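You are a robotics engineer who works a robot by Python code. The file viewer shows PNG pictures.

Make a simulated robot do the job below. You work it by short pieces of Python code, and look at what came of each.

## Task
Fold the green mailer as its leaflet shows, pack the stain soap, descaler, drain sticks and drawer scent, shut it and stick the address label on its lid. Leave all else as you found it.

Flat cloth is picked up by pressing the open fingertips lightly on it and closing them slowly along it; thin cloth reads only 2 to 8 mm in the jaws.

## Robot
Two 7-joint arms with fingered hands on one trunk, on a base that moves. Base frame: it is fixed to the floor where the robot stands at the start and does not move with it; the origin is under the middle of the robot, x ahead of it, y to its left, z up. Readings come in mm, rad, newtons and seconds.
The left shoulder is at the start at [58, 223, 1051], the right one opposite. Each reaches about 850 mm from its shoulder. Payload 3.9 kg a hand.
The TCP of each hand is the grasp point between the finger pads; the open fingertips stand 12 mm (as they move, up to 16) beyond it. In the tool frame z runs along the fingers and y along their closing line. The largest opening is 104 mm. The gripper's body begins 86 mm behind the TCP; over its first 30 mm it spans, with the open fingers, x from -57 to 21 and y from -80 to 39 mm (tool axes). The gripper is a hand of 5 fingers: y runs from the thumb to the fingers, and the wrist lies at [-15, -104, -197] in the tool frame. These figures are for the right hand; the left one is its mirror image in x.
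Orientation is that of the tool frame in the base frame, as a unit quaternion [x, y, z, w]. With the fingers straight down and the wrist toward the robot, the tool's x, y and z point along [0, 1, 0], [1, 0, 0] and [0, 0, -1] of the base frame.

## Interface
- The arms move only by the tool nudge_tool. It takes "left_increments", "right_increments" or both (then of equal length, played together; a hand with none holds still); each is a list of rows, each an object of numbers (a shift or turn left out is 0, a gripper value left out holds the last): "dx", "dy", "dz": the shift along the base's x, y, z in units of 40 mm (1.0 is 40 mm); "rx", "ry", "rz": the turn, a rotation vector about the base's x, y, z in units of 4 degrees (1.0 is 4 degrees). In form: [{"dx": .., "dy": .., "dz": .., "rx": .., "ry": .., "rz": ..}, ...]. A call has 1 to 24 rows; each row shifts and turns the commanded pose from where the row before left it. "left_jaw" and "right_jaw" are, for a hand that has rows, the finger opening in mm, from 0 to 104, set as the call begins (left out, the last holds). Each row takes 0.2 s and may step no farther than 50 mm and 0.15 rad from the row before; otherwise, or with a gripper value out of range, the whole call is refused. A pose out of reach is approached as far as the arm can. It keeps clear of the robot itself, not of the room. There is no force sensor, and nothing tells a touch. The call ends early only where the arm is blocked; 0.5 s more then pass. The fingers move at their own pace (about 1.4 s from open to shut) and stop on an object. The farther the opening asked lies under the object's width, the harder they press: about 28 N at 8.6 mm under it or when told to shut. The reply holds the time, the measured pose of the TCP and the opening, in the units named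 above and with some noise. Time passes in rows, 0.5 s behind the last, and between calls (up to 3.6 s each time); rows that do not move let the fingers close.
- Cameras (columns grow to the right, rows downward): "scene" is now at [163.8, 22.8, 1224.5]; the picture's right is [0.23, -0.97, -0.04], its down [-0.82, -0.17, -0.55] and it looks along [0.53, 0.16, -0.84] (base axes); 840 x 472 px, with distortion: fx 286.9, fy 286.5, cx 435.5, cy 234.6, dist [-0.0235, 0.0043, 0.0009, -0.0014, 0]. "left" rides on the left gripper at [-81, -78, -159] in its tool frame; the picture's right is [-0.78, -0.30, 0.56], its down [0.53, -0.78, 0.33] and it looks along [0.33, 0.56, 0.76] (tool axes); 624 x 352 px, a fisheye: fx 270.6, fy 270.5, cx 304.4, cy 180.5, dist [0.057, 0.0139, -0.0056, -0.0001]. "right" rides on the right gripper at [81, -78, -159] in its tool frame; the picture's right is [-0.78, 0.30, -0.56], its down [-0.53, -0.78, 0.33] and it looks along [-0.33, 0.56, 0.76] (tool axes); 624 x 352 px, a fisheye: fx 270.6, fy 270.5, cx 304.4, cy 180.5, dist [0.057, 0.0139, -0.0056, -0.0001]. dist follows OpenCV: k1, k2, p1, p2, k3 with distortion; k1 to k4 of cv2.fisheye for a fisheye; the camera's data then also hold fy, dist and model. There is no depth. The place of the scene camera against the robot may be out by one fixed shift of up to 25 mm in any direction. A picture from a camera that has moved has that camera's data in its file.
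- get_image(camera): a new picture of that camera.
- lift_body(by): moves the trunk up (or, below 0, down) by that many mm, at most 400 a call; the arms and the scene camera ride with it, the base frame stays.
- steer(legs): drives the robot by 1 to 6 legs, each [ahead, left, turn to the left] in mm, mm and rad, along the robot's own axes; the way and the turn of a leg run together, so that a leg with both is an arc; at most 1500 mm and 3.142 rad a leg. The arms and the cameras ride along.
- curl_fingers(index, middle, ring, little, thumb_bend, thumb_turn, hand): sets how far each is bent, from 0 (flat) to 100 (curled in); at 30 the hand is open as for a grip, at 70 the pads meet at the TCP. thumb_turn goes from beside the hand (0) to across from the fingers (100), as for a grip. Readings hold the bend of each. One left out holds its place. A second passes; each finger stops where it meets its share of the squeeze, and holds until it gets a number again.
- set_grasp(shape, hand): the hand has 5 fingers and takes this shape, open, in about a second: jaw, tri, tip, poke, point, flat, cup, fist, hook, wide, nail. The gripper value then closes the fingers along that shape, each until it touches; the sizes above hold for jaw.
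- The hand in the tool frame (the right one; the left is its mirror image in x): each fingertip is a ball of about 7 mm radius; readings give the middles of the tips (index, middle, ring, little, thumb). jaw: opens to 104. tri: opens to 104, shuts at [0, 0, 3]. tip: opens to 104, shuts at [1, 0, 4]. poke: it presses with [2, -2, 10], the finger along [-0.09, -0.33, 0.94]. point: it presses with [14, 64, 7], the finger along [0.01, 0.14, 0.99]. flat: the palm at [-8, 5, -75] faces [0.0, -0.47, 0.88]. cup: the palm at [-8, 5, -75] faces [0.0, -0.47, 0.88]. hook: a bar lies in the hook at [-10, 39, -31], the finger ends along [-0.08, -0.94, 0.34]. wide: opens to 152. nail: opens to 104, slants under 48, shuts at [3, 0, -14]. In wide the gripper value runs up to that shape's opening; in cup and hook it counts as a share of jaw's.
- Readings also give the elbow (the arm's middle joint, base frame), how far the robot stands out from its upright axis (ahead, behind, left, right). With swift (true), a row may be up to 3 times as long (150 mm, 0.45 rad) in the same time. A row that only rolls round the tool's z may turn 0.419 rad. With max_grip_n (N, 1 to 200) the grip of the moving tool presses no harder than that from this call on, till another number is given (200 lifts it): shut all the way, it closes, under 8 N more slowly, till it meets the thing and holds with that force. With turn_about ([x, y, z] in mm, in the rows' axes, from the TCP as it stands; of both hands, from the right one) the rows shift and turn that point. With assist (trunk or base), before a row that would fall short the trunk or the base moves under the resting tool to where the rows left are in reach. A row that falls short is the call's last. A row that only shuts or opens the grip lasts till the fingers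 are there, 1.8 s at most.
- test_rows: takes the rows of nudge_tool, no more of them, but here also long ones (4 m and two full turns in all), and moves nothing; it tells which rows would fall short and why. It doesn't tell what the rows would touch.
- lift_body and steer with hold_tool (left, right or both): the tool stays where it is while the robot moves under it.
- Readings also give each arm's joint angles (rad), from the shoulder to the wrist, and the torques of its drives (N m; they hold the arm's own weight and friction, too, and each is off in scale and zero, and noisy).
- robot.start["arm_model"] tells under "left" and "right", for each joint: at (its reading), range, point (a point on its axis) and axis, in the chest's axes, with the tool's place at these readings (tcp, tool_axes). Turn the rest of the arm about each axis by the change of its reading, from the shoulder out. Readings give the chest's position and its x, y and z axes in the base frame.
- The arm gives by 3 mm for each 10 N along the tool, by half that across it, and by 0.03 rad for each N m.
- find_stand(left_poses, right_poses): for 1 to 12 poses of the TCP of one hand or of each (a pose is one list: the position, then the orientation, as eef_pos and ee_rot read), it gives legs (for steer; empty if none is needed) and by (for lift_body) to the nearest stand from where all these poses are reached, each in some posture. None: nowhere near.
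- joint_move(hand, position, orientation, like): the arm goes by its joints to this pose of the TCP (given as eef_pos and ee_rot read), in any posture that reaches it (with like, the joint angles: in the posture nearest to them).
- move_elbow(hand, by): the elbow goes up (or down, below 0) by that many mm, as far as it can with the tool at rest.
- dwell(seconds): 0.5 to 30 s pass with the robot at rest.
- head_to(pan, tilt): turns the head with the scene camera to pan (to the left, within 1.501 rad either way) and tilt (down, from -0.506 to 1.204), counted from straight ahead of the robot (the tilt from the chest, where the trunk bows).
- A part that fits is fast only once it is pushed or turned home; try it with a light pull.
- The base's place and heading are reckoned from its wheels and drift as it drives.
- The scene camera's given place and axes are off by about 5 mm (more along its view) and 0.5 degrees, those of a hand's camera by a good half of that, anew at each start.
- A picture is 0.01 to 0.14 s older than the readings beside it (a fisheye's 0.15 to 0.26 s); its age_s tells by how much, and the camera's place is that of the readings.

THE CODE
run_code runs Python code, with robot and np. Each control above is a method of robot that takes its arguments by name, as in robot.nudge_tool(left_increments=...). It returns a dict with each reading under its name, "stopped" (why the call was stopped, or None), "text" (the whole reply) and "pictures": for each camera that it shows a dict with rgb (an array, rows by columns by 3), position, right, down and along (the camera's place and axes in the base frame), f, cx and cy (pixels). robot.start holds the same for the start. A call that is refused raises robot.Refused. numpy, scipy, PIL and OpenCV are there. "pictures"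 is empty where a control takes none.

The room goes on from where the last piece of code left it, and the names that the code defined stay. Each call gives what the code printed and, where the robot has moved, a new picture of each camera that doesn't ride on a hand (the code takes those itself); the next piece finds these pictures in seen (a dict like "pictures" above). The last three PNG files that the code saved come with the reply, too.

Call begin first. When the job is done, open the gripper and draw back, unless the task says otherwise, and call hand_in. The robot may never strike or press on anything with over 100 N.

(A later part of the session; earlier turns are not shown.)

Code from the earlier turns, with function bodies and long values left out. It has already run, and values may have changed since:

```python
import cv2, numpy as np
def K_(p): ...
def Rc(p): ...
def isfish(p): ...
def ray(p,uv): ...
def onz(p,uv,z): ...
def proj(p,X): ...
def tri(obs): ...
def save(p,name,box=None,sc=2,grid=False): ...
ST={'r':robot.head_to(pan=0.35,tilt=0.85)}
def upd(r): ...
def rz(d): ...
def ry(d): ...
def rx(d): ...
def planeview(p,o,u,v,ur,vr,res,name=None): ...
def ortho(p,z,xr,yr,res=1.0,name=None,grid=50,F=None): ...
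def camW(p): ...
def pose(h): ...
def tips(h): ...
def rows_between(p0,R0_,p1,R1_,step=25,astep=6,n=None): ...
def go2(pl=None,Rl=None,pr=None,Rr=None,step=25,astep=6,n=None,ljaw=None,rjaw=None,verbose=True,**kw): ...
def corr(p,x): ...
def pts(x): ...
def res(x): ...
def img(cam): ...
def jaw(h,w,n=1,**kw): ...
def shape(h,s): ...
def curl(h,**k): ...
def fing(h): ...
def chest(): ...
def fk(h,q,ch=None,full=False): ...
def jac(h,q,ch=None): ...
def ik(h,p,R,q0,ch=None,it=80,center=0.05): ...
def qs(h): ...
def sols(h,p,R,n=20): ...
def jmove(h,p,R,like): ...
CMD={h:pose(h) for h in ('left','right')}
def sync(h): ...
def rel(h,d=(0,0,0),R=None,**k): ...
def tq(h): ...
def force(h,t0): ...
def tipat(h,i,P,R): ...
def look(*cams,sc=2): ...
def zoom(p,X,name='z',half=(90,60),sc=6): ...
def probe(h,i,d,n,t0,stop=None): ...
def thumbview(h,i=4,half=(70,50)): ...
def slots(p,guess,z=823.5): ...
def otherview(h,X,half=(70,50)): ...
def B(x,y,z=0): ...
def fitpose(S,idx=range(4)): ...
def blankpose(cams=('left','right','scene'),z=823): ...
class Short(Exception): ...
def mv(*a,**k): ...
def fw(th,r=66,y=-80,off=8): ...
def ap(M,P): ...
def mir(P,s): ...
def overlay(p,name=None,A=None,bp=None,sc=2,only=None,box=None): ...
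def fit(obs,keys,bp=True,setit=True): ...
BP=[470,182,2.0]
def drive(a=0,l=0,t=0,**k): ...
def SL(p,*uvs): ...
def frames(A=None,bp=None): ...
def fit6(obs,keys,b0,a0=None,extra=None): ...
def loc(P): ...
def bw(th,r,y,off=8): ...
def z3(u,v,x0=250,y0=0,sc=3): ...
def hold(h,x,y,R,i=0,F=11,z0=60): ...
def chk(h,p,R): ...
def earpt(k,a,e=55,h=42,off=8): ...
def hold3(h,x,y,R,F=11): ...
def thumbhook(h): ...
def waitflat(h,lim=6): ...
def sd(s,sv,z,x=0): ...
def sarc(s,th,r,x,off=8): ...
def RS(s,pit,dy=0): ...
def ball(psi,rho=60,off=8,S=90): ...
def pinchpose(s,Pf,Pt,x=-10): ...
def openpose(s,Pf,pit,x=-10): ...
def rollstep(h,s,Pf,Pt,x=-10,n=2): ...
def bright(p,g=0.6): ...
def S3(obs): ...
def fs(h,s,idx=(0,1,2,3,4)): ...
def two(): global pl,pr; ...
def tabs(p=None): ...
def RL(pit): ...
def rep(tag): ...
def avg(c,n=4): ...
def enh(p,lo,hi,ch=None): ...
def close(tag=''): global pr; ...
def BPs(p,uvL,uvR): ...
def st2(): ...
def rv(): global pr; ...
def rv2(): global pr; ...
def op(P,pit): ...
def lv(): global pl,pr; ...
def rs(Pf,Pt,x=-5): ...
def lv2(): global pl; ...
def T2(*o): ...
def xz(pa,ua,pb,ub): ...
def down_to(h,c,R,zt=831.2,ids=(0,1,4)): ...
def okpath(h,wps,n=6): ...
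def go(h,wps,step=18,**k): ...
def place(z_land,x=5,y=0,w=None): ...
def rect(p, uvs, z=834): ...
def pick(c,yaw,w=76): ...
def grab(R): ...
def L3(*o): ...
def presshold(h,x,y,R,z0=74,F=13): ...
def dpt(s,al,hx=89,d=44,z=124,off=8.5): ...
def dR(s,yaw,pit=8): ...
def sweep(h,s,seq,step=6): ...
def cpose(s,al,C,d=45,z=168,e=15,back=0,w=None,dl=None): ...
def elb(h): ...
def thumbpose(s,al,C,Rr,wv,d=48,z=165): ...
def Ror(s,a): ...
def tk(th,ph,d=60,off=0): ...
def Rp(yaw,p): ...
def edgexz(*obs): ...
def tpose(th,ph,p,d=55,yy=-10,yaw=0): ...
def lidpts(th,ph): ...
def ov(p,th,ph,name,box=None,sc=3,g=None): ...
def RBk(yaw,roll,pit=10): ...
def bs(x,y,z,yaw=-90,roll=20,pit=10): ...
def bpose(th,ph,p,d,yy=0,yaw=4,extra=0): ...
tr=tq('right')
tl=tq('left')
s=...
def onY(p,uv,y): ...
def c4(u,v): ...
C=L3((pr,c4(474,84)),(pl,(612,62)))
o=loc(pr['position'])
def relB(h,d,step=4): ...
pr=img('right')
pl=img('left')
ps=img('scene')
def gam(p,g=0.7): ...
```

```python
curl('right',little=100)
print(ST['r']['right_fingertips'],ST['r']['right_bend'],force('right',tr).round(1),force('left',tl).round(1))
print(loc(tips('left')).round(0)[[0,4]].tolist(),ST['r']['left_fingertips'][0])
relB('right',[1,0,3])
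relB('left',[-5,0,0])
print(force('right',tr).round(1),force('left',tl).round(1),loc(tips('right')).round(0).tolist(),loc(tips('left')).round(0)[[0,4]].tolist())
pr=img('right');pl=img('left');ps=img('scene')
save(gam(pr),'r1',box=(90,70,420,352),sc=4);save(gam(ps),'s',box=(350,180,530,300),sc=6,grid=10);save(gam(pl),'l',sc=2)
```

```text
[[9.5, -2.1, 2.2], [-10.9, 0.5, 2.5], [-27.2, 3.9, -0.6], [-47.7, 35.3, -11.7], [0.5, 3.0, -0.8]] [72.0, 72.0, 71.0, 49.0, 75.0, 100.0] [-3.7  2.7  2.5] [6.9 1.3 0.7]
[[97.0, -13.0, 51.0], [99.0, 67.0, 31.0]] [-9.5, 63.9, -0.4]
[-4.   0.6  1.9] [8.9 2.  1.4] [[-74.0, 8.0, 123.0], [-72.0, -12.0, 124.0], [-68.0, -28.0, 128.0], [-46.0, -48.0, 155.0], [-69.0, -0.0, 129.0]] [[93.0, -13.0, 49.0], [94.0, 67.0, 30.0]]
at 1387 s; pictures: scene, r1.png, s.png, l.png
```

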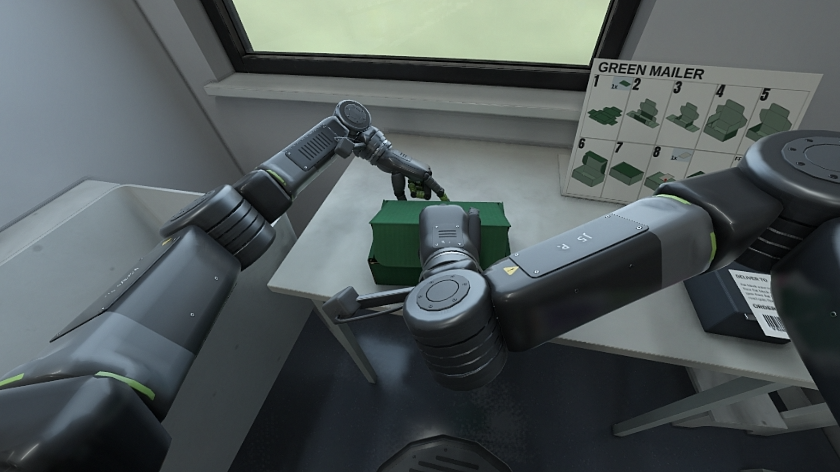

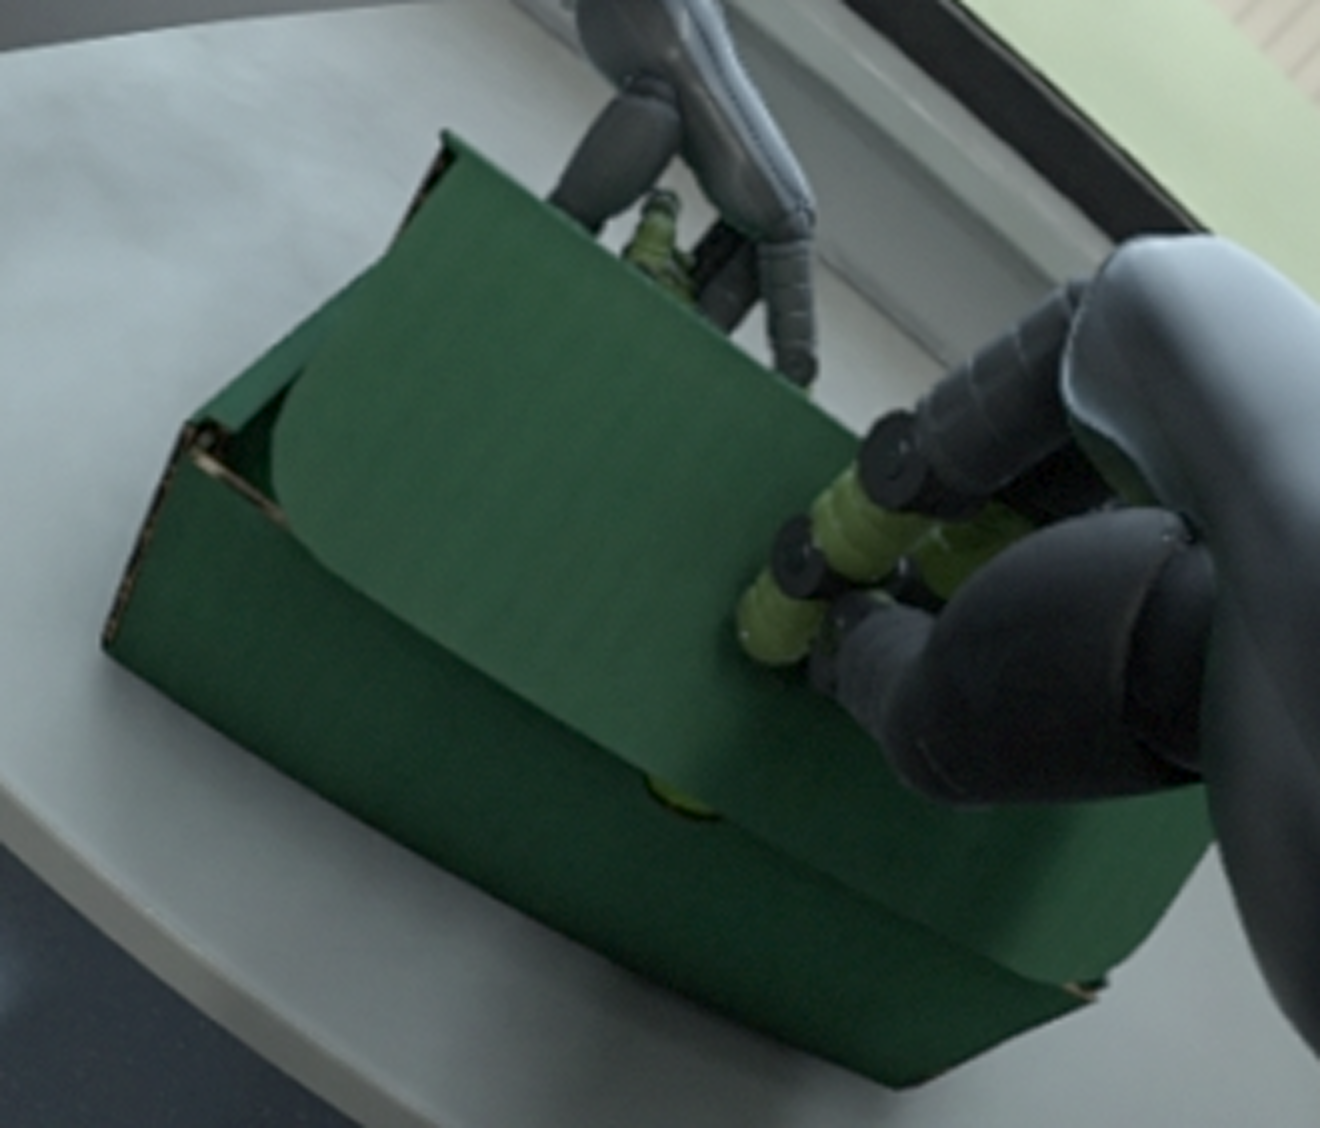

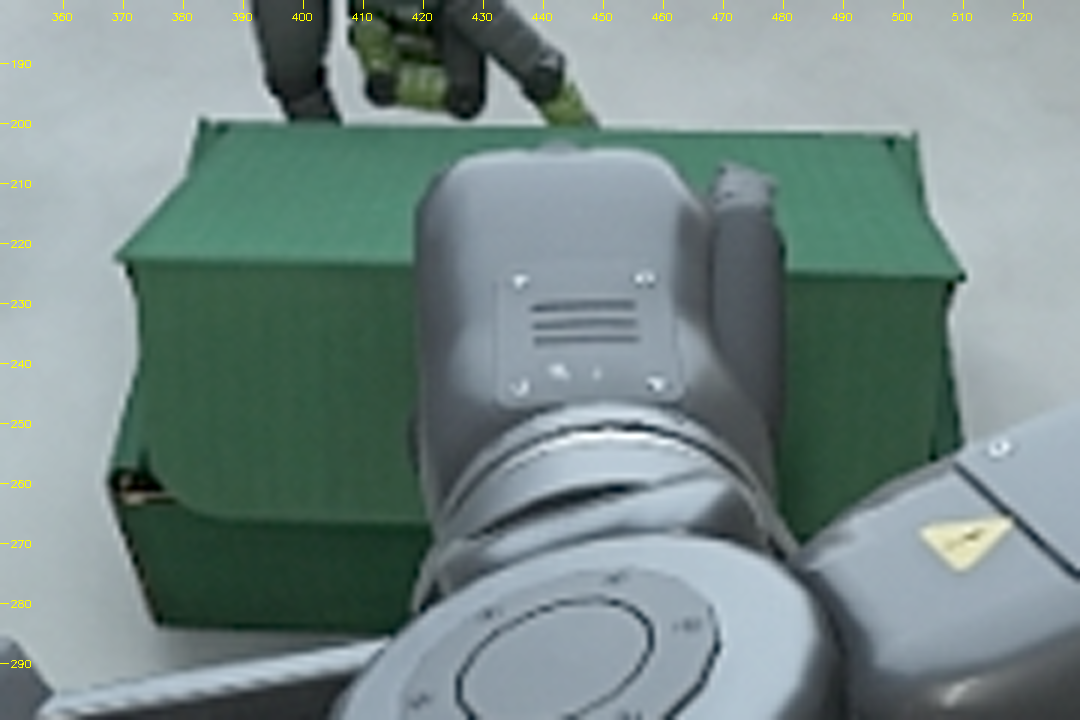

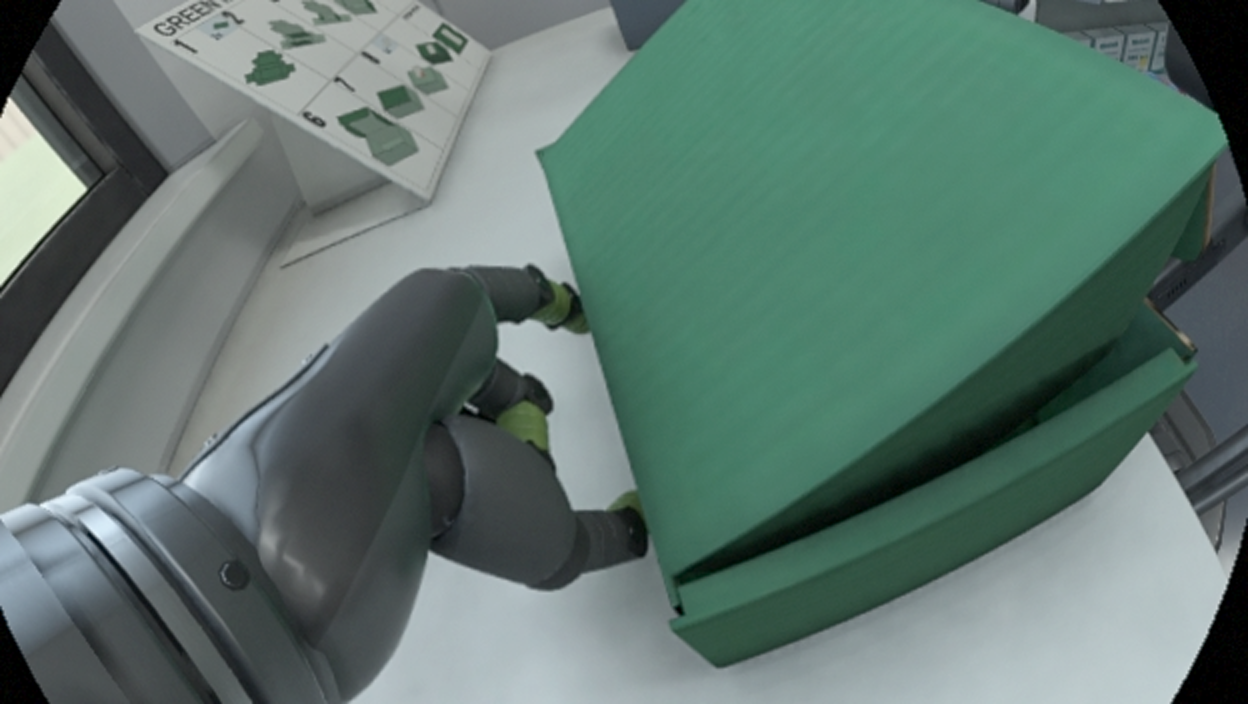

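```python
curl('right',little=10)
for s in [(37,99,26,46),(44,93,22,47),(54,84,15,49),(64,70,8,51)]:
    go('right',[bpose(*s,yy=0,yaw=5)],step=8)
P,R=bpose(72,57,4,52,yy=0,yaw=5,extra=8)
go('right',[(P,R),(P+[0,0,45],R)],step=10)
print(force('left',tl).round(1),loc(tips('left')).round(0)[[0,4]].tolist())
shape('right','tri')
pr=img('right');pl=img('left');ps=img('scene')
ov(pr,72,57,'r',sc=2,g=0.7);save(gam(ps),'s',box=(340,130,540,310),sc=5,grid=10);ov(pl,72,57,'l',sc=2)
```

```text
[0.3 0.3 0.1] [[84.0, -12.0, 51.0], [91.0, 66.0, 31.0]]
at 1396 s; pictures: scene, r.png, s.png, l.png
```

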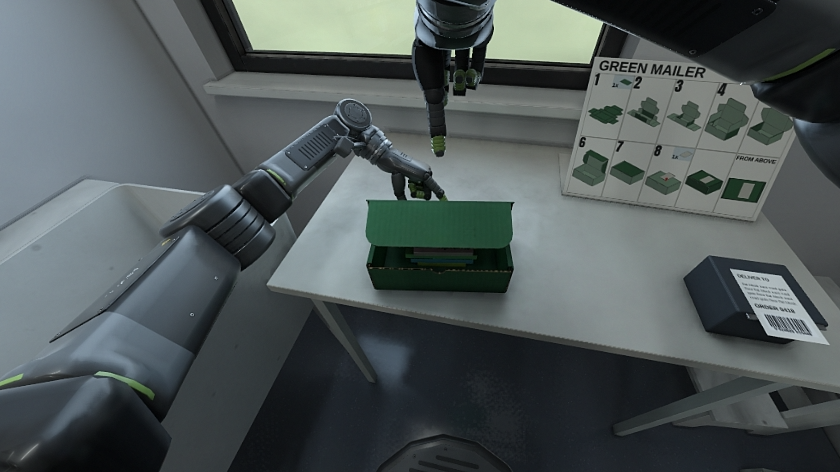

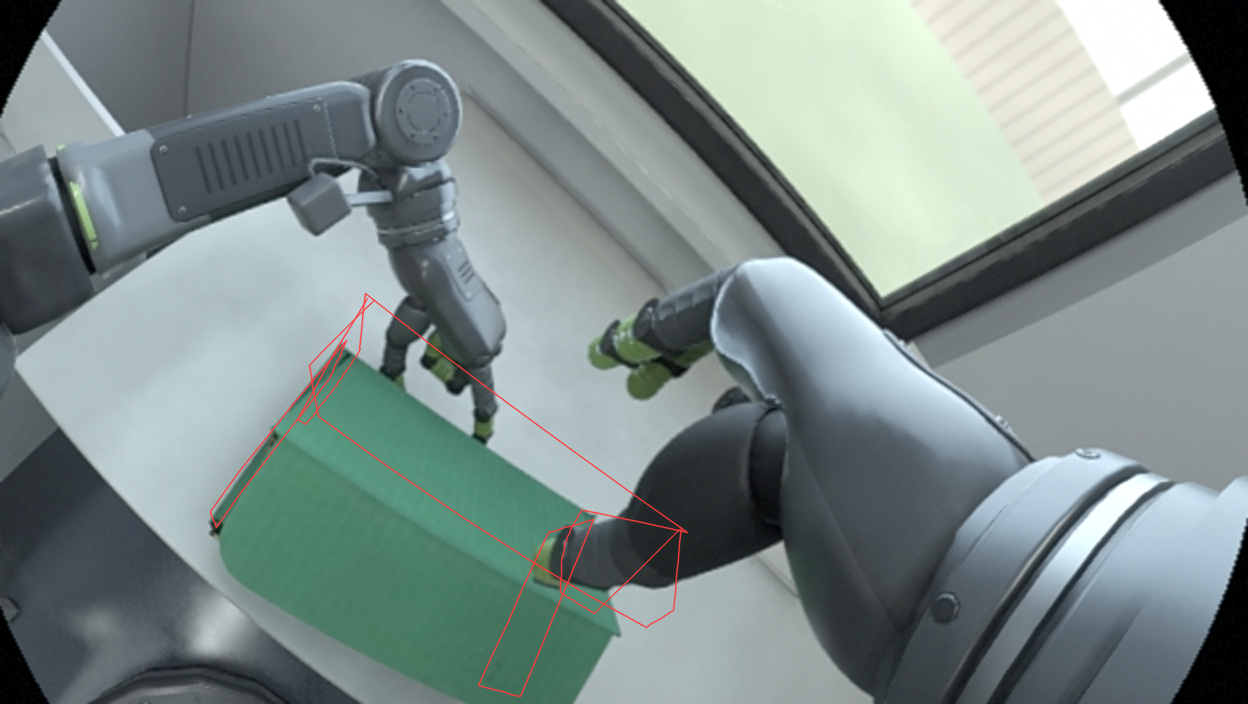

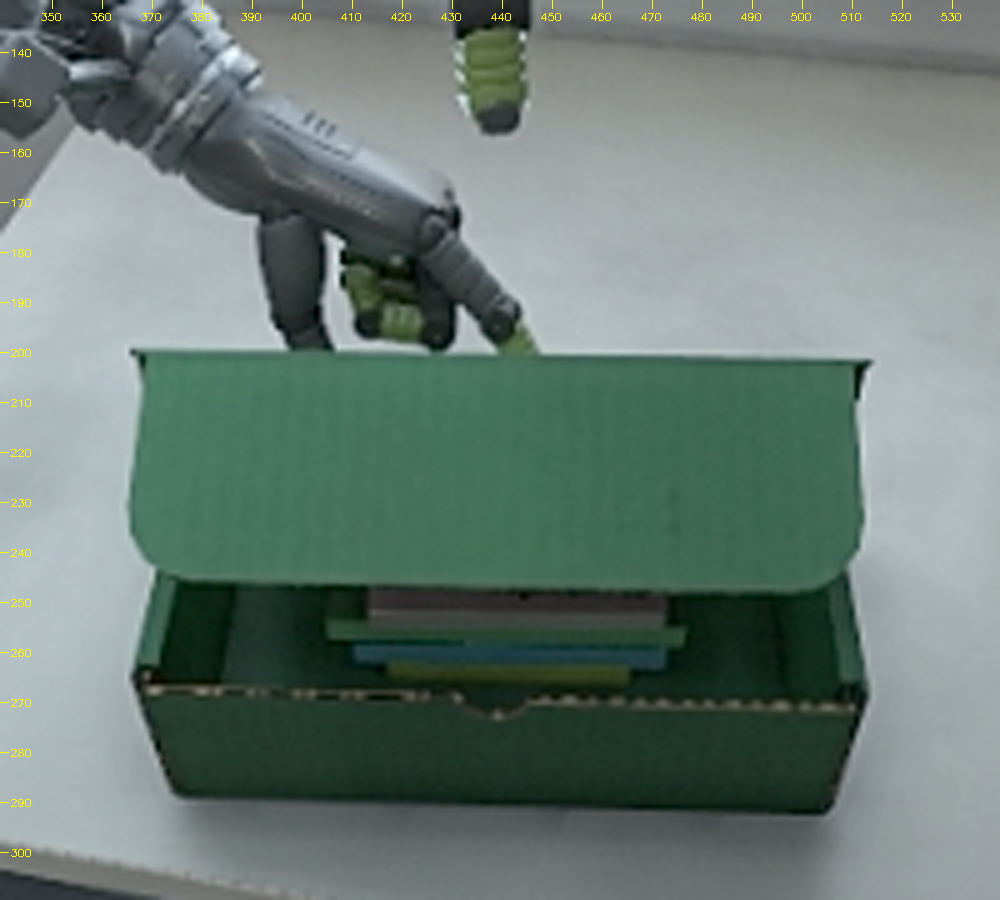

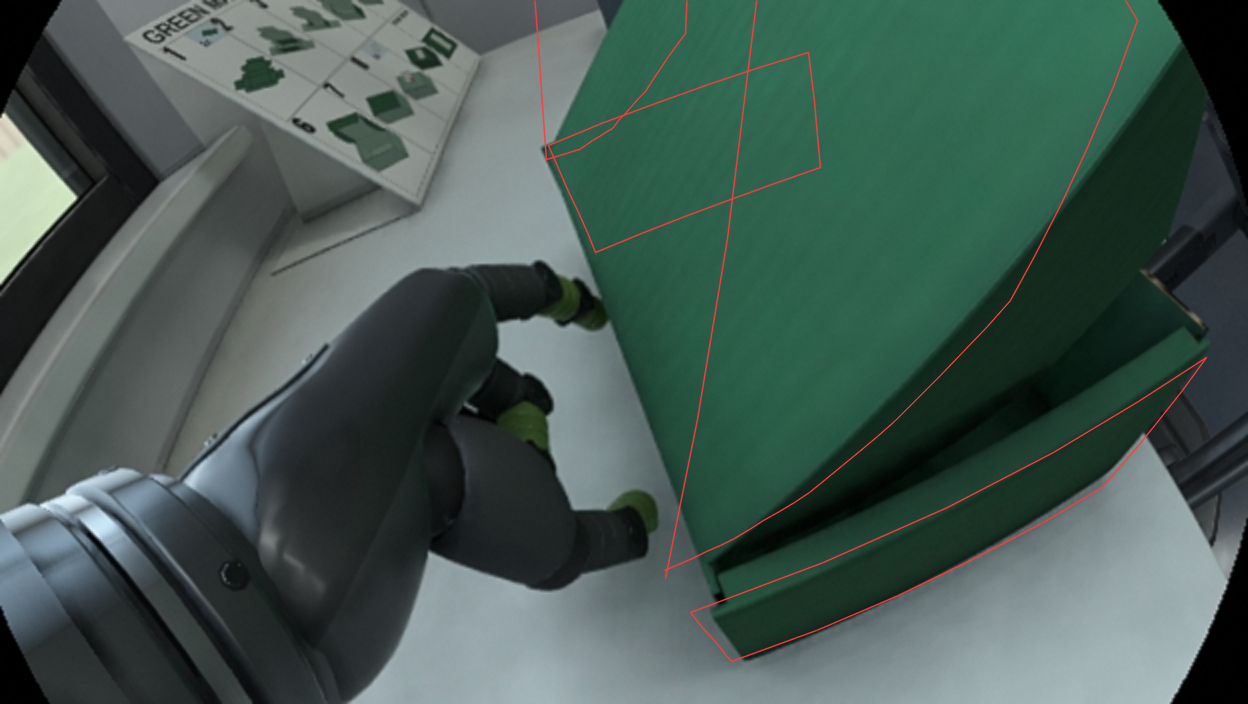

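```python
bp,l=BPs(ps,(374,289),(506,292.3));print(bp,l)
print(onz(pl,[(371,329.5)],822),BP)
BP[:]=[bp[0]-1.5,bp[1]+1.5,bp[2]-0.3]
print('BL bottom',loc(onz(pl,[(371,329.5)],822)))
print('crease L',L3((ps,(366,199.7)),(pr,(135.5,215))),'crease R',L3((ps,(514,202.5)),(pr,(310,317.5))))
print('tip edge',edgexz((ps,[(380,245.5),(440,247),(498,248)]),(pr,[(125,297),(180,329),(225,350)])))
print('wall top',edgexz((ps,[(380,267.5),(500,271)]),(pl,[(573,137),(600,163)])))
HG=np.array([80.,74.])
ov(pr,44,61,'r',box=(60,120,400,352),sc=3,g=0.7);ov(ps,44,61,'s',box=(340,170,540,310),sc=5,g=0.7);ov(pl,44,61,'l',sc=2)
```

```text
[np.float64(491.4), np.float64(162.6), np.float64(9.3)] 244.64462399684797
[[550.502 296.803 822.   ]] [494, 167, 7.3]
BL bottom [[ 80.615 121.589   0.   ]]
crease L ([-30.1, 108.6, 181.1], [0.5, 0.5]) crease R ([-27.9, -112.4, 178.2], [0.2, 0.2])
tip edge (array([-98.5, 157.3]), array([-0. , -0.2,  0.2,  0.3, -0.4,  0.1]))
wall top (array([-79.2,  75.1]), array([ 0.3, -0.3, -0.3,  0.3]))
at 1396 s; pictures: r.png, s.png, l.png
```

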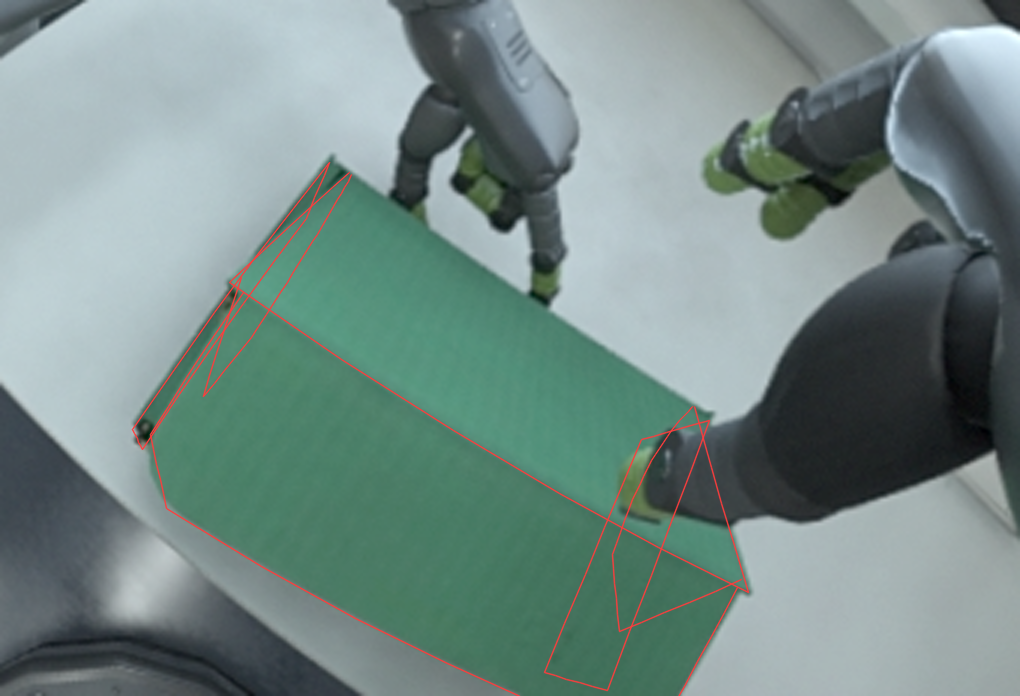

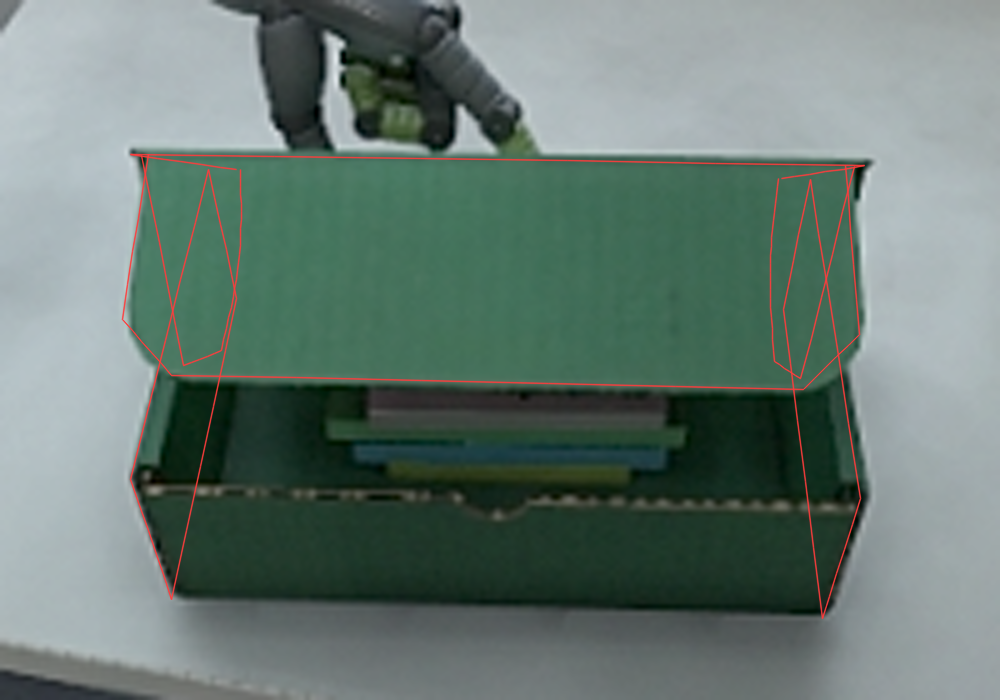

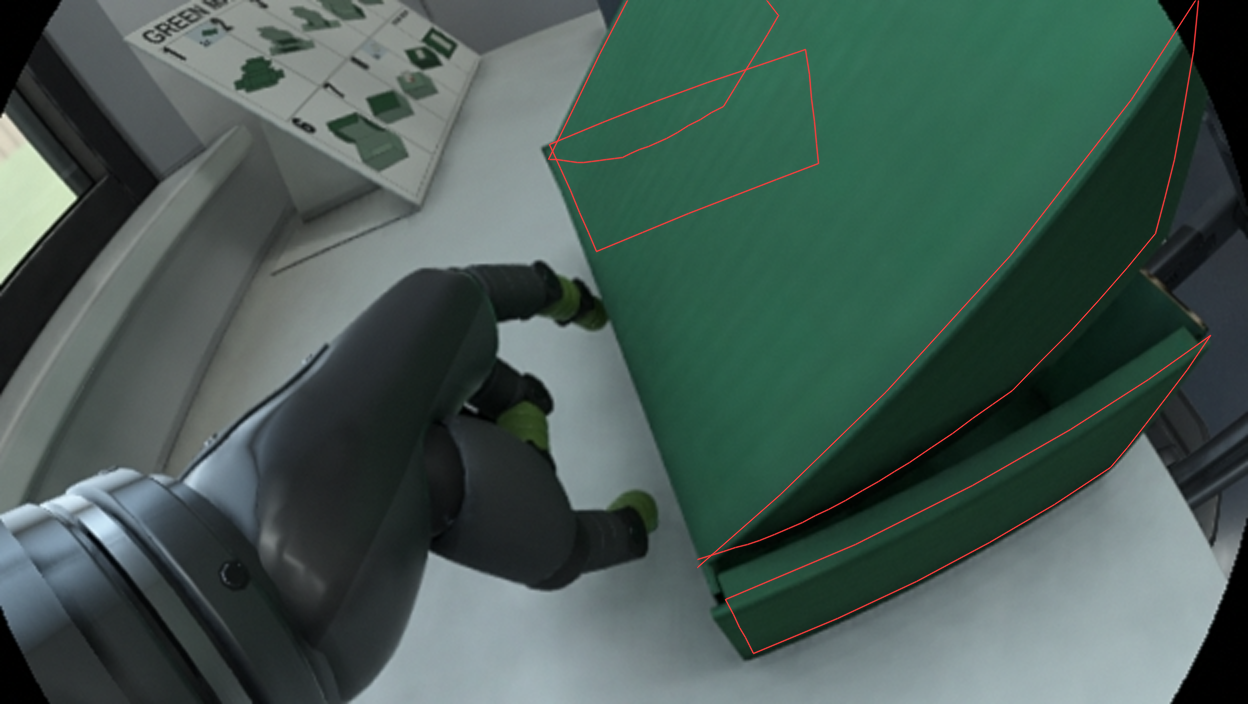

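```python
tp=loc(tips('left'));print(tp[[0,4]].round(1).tolist())
p,R=CMD['left'];c=tips('left')[0];Q=rz(6.5)
go('left',[(c+Q.apply(p-c)+rz(BP[2]).apply([88.5-tp[0][0],-3,0]),Q*R)],step=6)
print(loc(tips('left'))[[0,4]].round(1).tolist(),elb('left'));tl=tq('left')
jaw('right',104,n=3,max_grip_n=200);print(ST['r']['right_fingertips'])
TH=np.array(ST['r']['right_fingertips'][4])
def thp(th,ph,p,d,yy=22,yaw=4,extra=0):
    x,z=tk(th,ph,d,8.3+extra);R=Rp(yaw,p);return (B(x,yy,z)-R.apply(TH),R)
S2=[(44,62,8,57),(40,73,10,55.5),(37,85,12,53.5),(35,96,14,52),(34,103,15,51),(31,105,15,50.5),(26,105,15,50)]
q=qs('right')
for s in S2:
    P,R=thp(*s);q,e,m,PP=ik('right',P,R,q);print(s,loc(P+R.apply(TH)).round(0),loc(P+R.apply([6,59,3])).round(0),q.round(2),round(e,1),round(m,2),PP[3].round(0),PP[5].round(0))
P,R=thp(*S2[0],extra=10)
go('right',[(P+[0,0,40],R),(P,R)],step=12);tr=tq('right')
pr=img('right');pl=img('left');ps=img('scene')
ov(pr,44,62,'r',sc=2,g=0.7);ov(pl,44,62,'l',sc=2)
```

```text
[[87.9, -12.8, 51.0], [97.7, 65.8, 30.9]]
[[88.7, -14.1, 50.3], [89.8, 64.3, 30.2]] [ 317.  449. 1011.]
[[8.9, 56.4, 2.9], [-9.1, 59.2, 3.8], [-24.8, -7.4, -54.3], [-37.2, -9.1, -61.5], [0.4, -60.3, 1.3]]
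(44, 62, 8, 57) [-85.  22. 168.] [ 33.  36. 183.] [ 1.99  0.07 -1.64  1.83  1.08 -1.44  1.61] 0.0 0.47 [ 365. -159. 1212.] [ 337.  141. 1181.]
(40, 73, 10, 55.5) [-86.  22. 147.] [ 31.  36. 166.] [ 1.94  0.07 -1.66  1.87  0.99 -1.45  1.66] 0.0 0.47 [ 370. -158. 1196.] [ 329.  140. 1157.]
(37, 85, 12, 53.5) [-82.  22. 130.] [ 35.  36. 153.] [ 1.89  0.07 -1.67  1.88  0.89 -1.47  1.68] 0.0 0.47 [ 375. -158. 1177.] [ 327.  139. 1137.]
(35, 96, 14, 52) [-75.  22. 119.] [ 40.  36. 146.] [ 1.84  0.07 -1.67  1.89  0.81 -1.49  1.68] 0.0 0.47 [ 378. -158. 1161.] [ 327.  139. 1123.]
(34, 103, 15, 51) [-70.  22. 113.] [ 45.  36. 142.] [ 1.81  0.07 -1.67  1.88  0.76 -1.5   1.67] 0.0 0.47 [ 379. -158. 1151.] [ 329.  139. 1116.]
(31, 105, 15, 50.5) [-70.  22. 105.] [ 45.  36. 134.] [ 1.78  0.07 -1.67  1.88  0.74 -1.51  1.67] 0.0 0.47 [ 380. -158. 1142.] [ 329.  139. 1107.]
(26, 105, 15, 50) [-73.  22.  92.] [ 42.  36. 121.] [ 1.73  0.07 -1.67  1.89  0.69 -1.52  1.67] 0.0 0.47 [ 381. -158. 1128.] [ 327.  138. 1095.]
at 1405 s; pictures: scene, r.png, l.png
```

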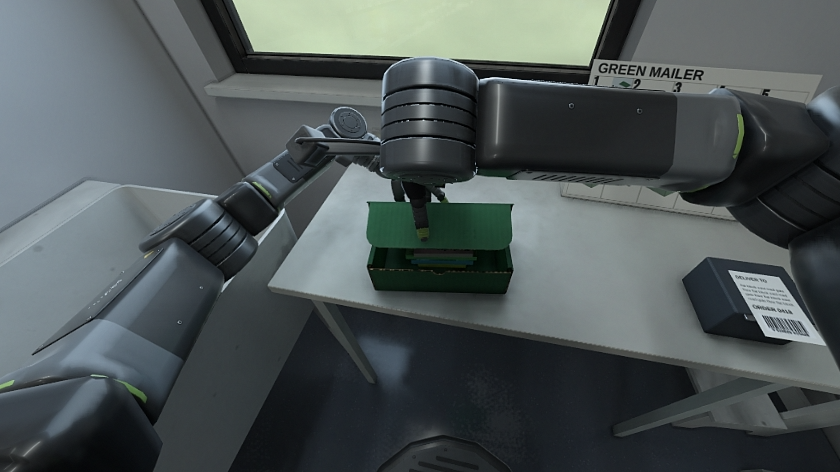

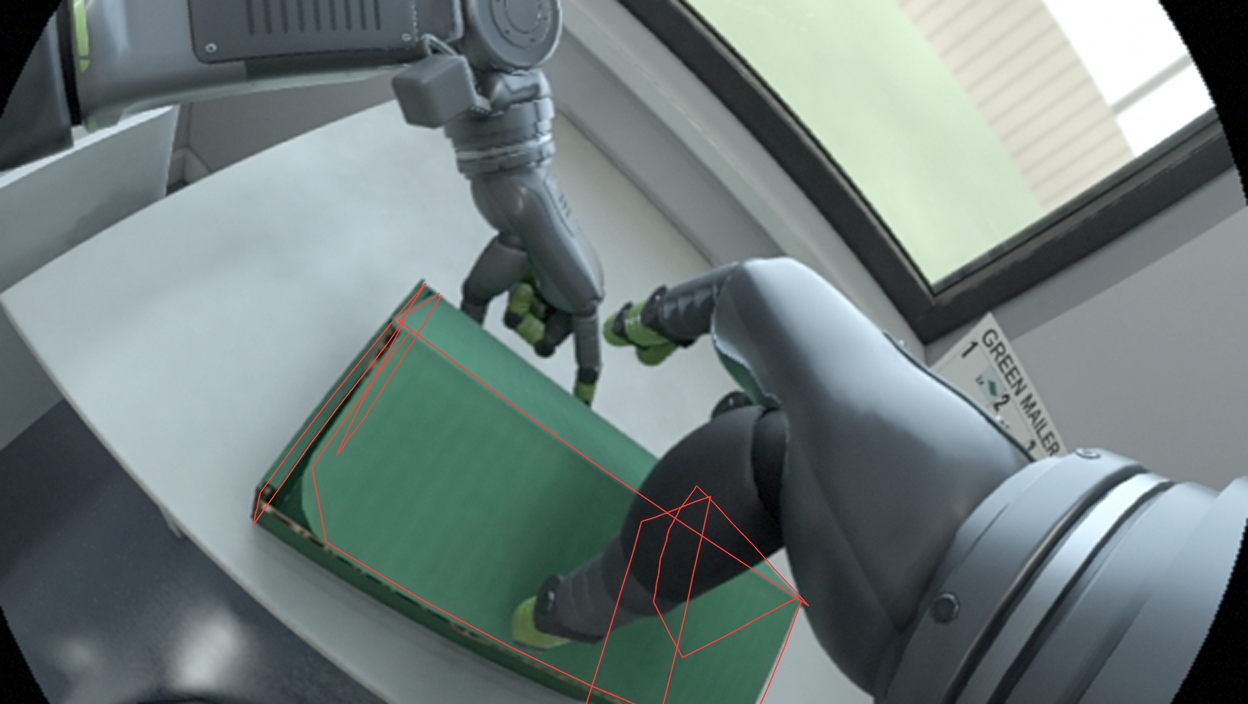

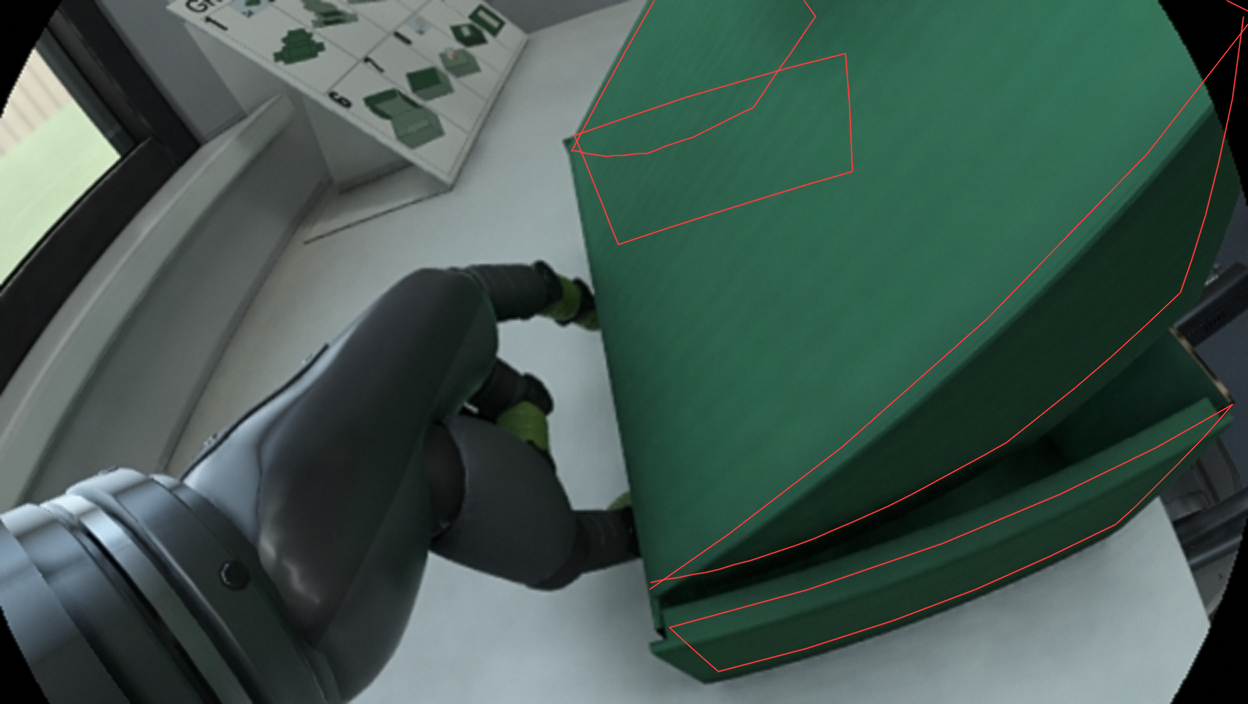

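```python
for s in S2[:4]:
    go('right',[thp(*s)],step=5)
    print(s,force('right',tr).round(1),force('left',tl).round(1),loc(tips('right'))[4].round(0))
pr=img('right');pl=img('left');ps=img('scene')
ov(pr,s[0],s[1],'r',box=(80,100,420,352),sc=3,g=0.7);ov(ps,s[0],s[1],'s',box=(340,170,540,310),sc=5,g=0.7);ov(pl,s[0],s[1],'l',sc=2)
```

```text
(44, 62, 8, 57) [-0.5 -0.2  0.6] [-0.1 -0.3  0.5] [-86.  20. 169.]
(40, 73, 10, 55.5) [-1.6 -1.3  1.1] [-0.   0.4  1. ] [-89.  21. 148.]
(37, 85, 12, 53.5) [-2.2 -0.9  0.9] [0.5 0.1 0.7] [-83.  21. 131.]
(35, 96, 14, 52) [-3.  -1.3  1.4] [1.6 0.6 0.5] [-74.  23. 120.]
at 1413 s; pictures: scene, r.png, s.png, l.png
```

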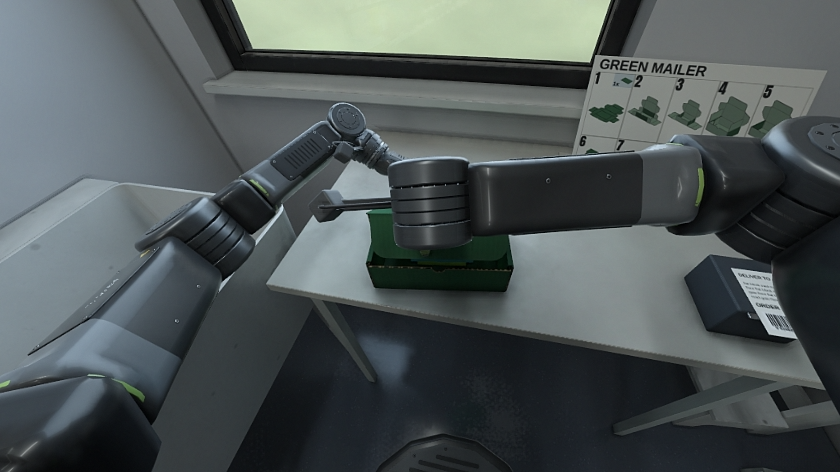

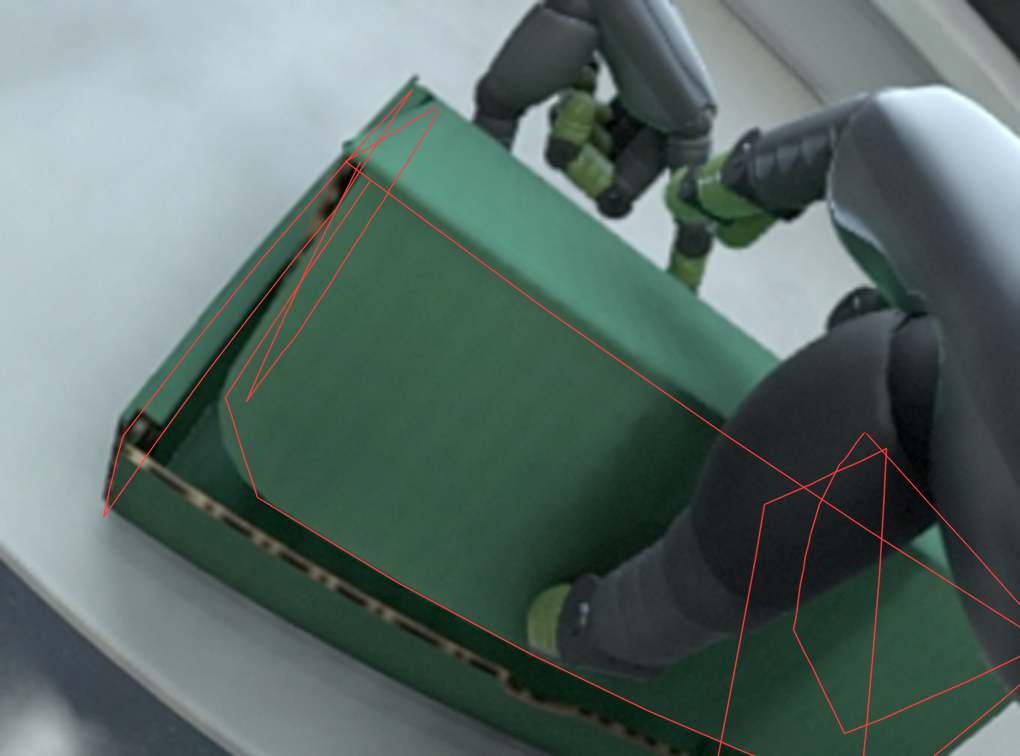

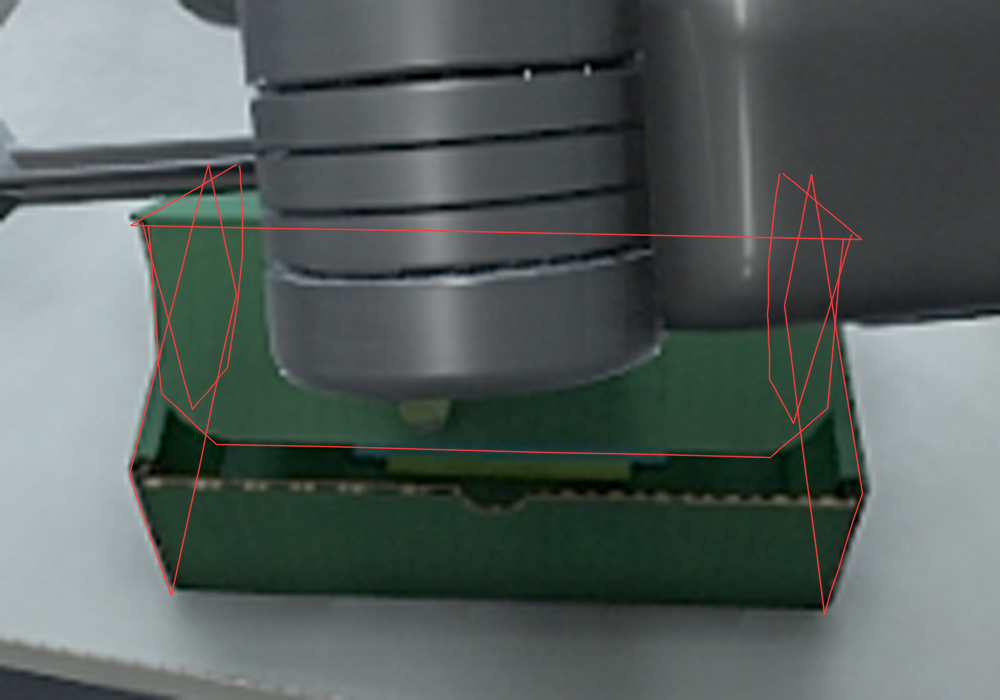

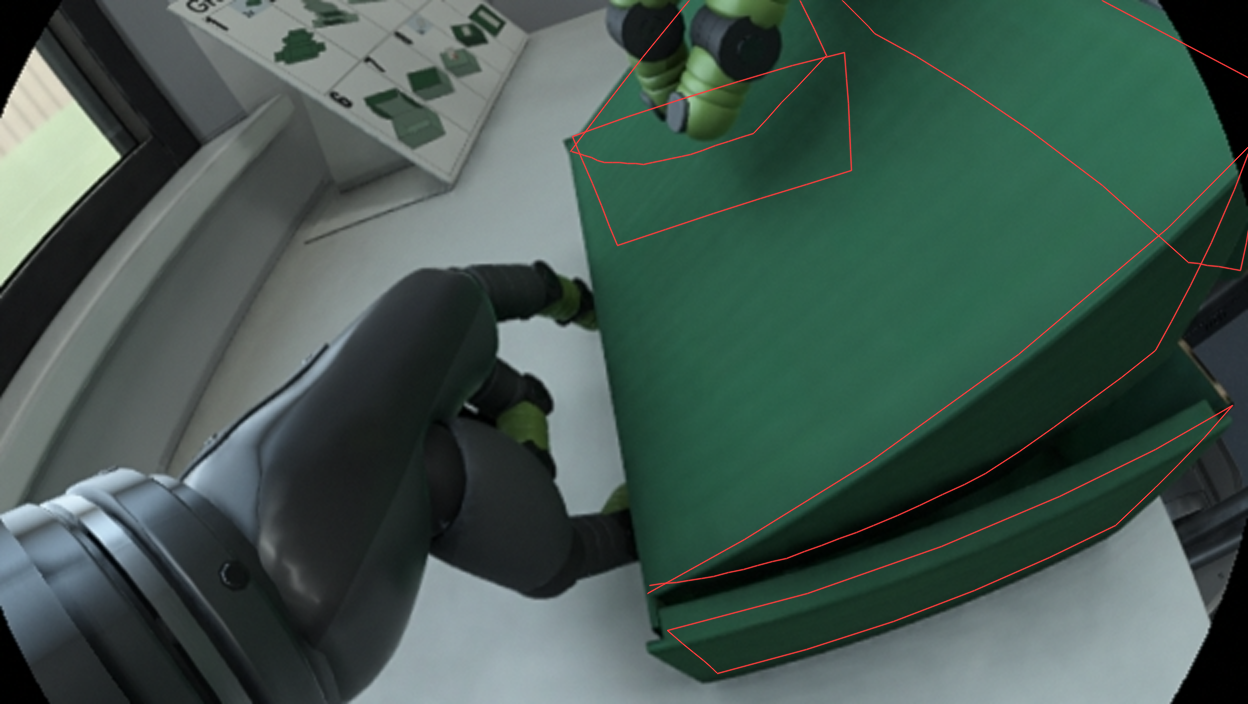

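```python
for s in [(33,102,15,51),(30,104,15,50.5)]:
    go('right',[thp(*s)],step=4)
    print(s,force('right',tr).round(1),force('left',tl).round(1),loc(tips('right'))[4].round(0))
pr=img('right');pl=img('left');ps=img('scene')
save(gam(pr),'r',box=(80,100,420,352),sc=4);save(gam(ps),'s',box=(340,170,540,310),sc=5,grid=10);ov(pr,s[0],s[1],'r2',box=(80,100,420,352),sc=3,g=0.7)
```

```text
(33, 102, 15, 51) [-2.8 -1.3  0.9] [2.2 0.8 0.4] [-69.  23. 114.]
(30, 104, 15, 50.5) [-2.1 -1.6  0.8] [2.1 0.8 0.6] [-72.  22. 103.]
at 1418 s; pictures: scene, r.png, s.png, r2.png
```

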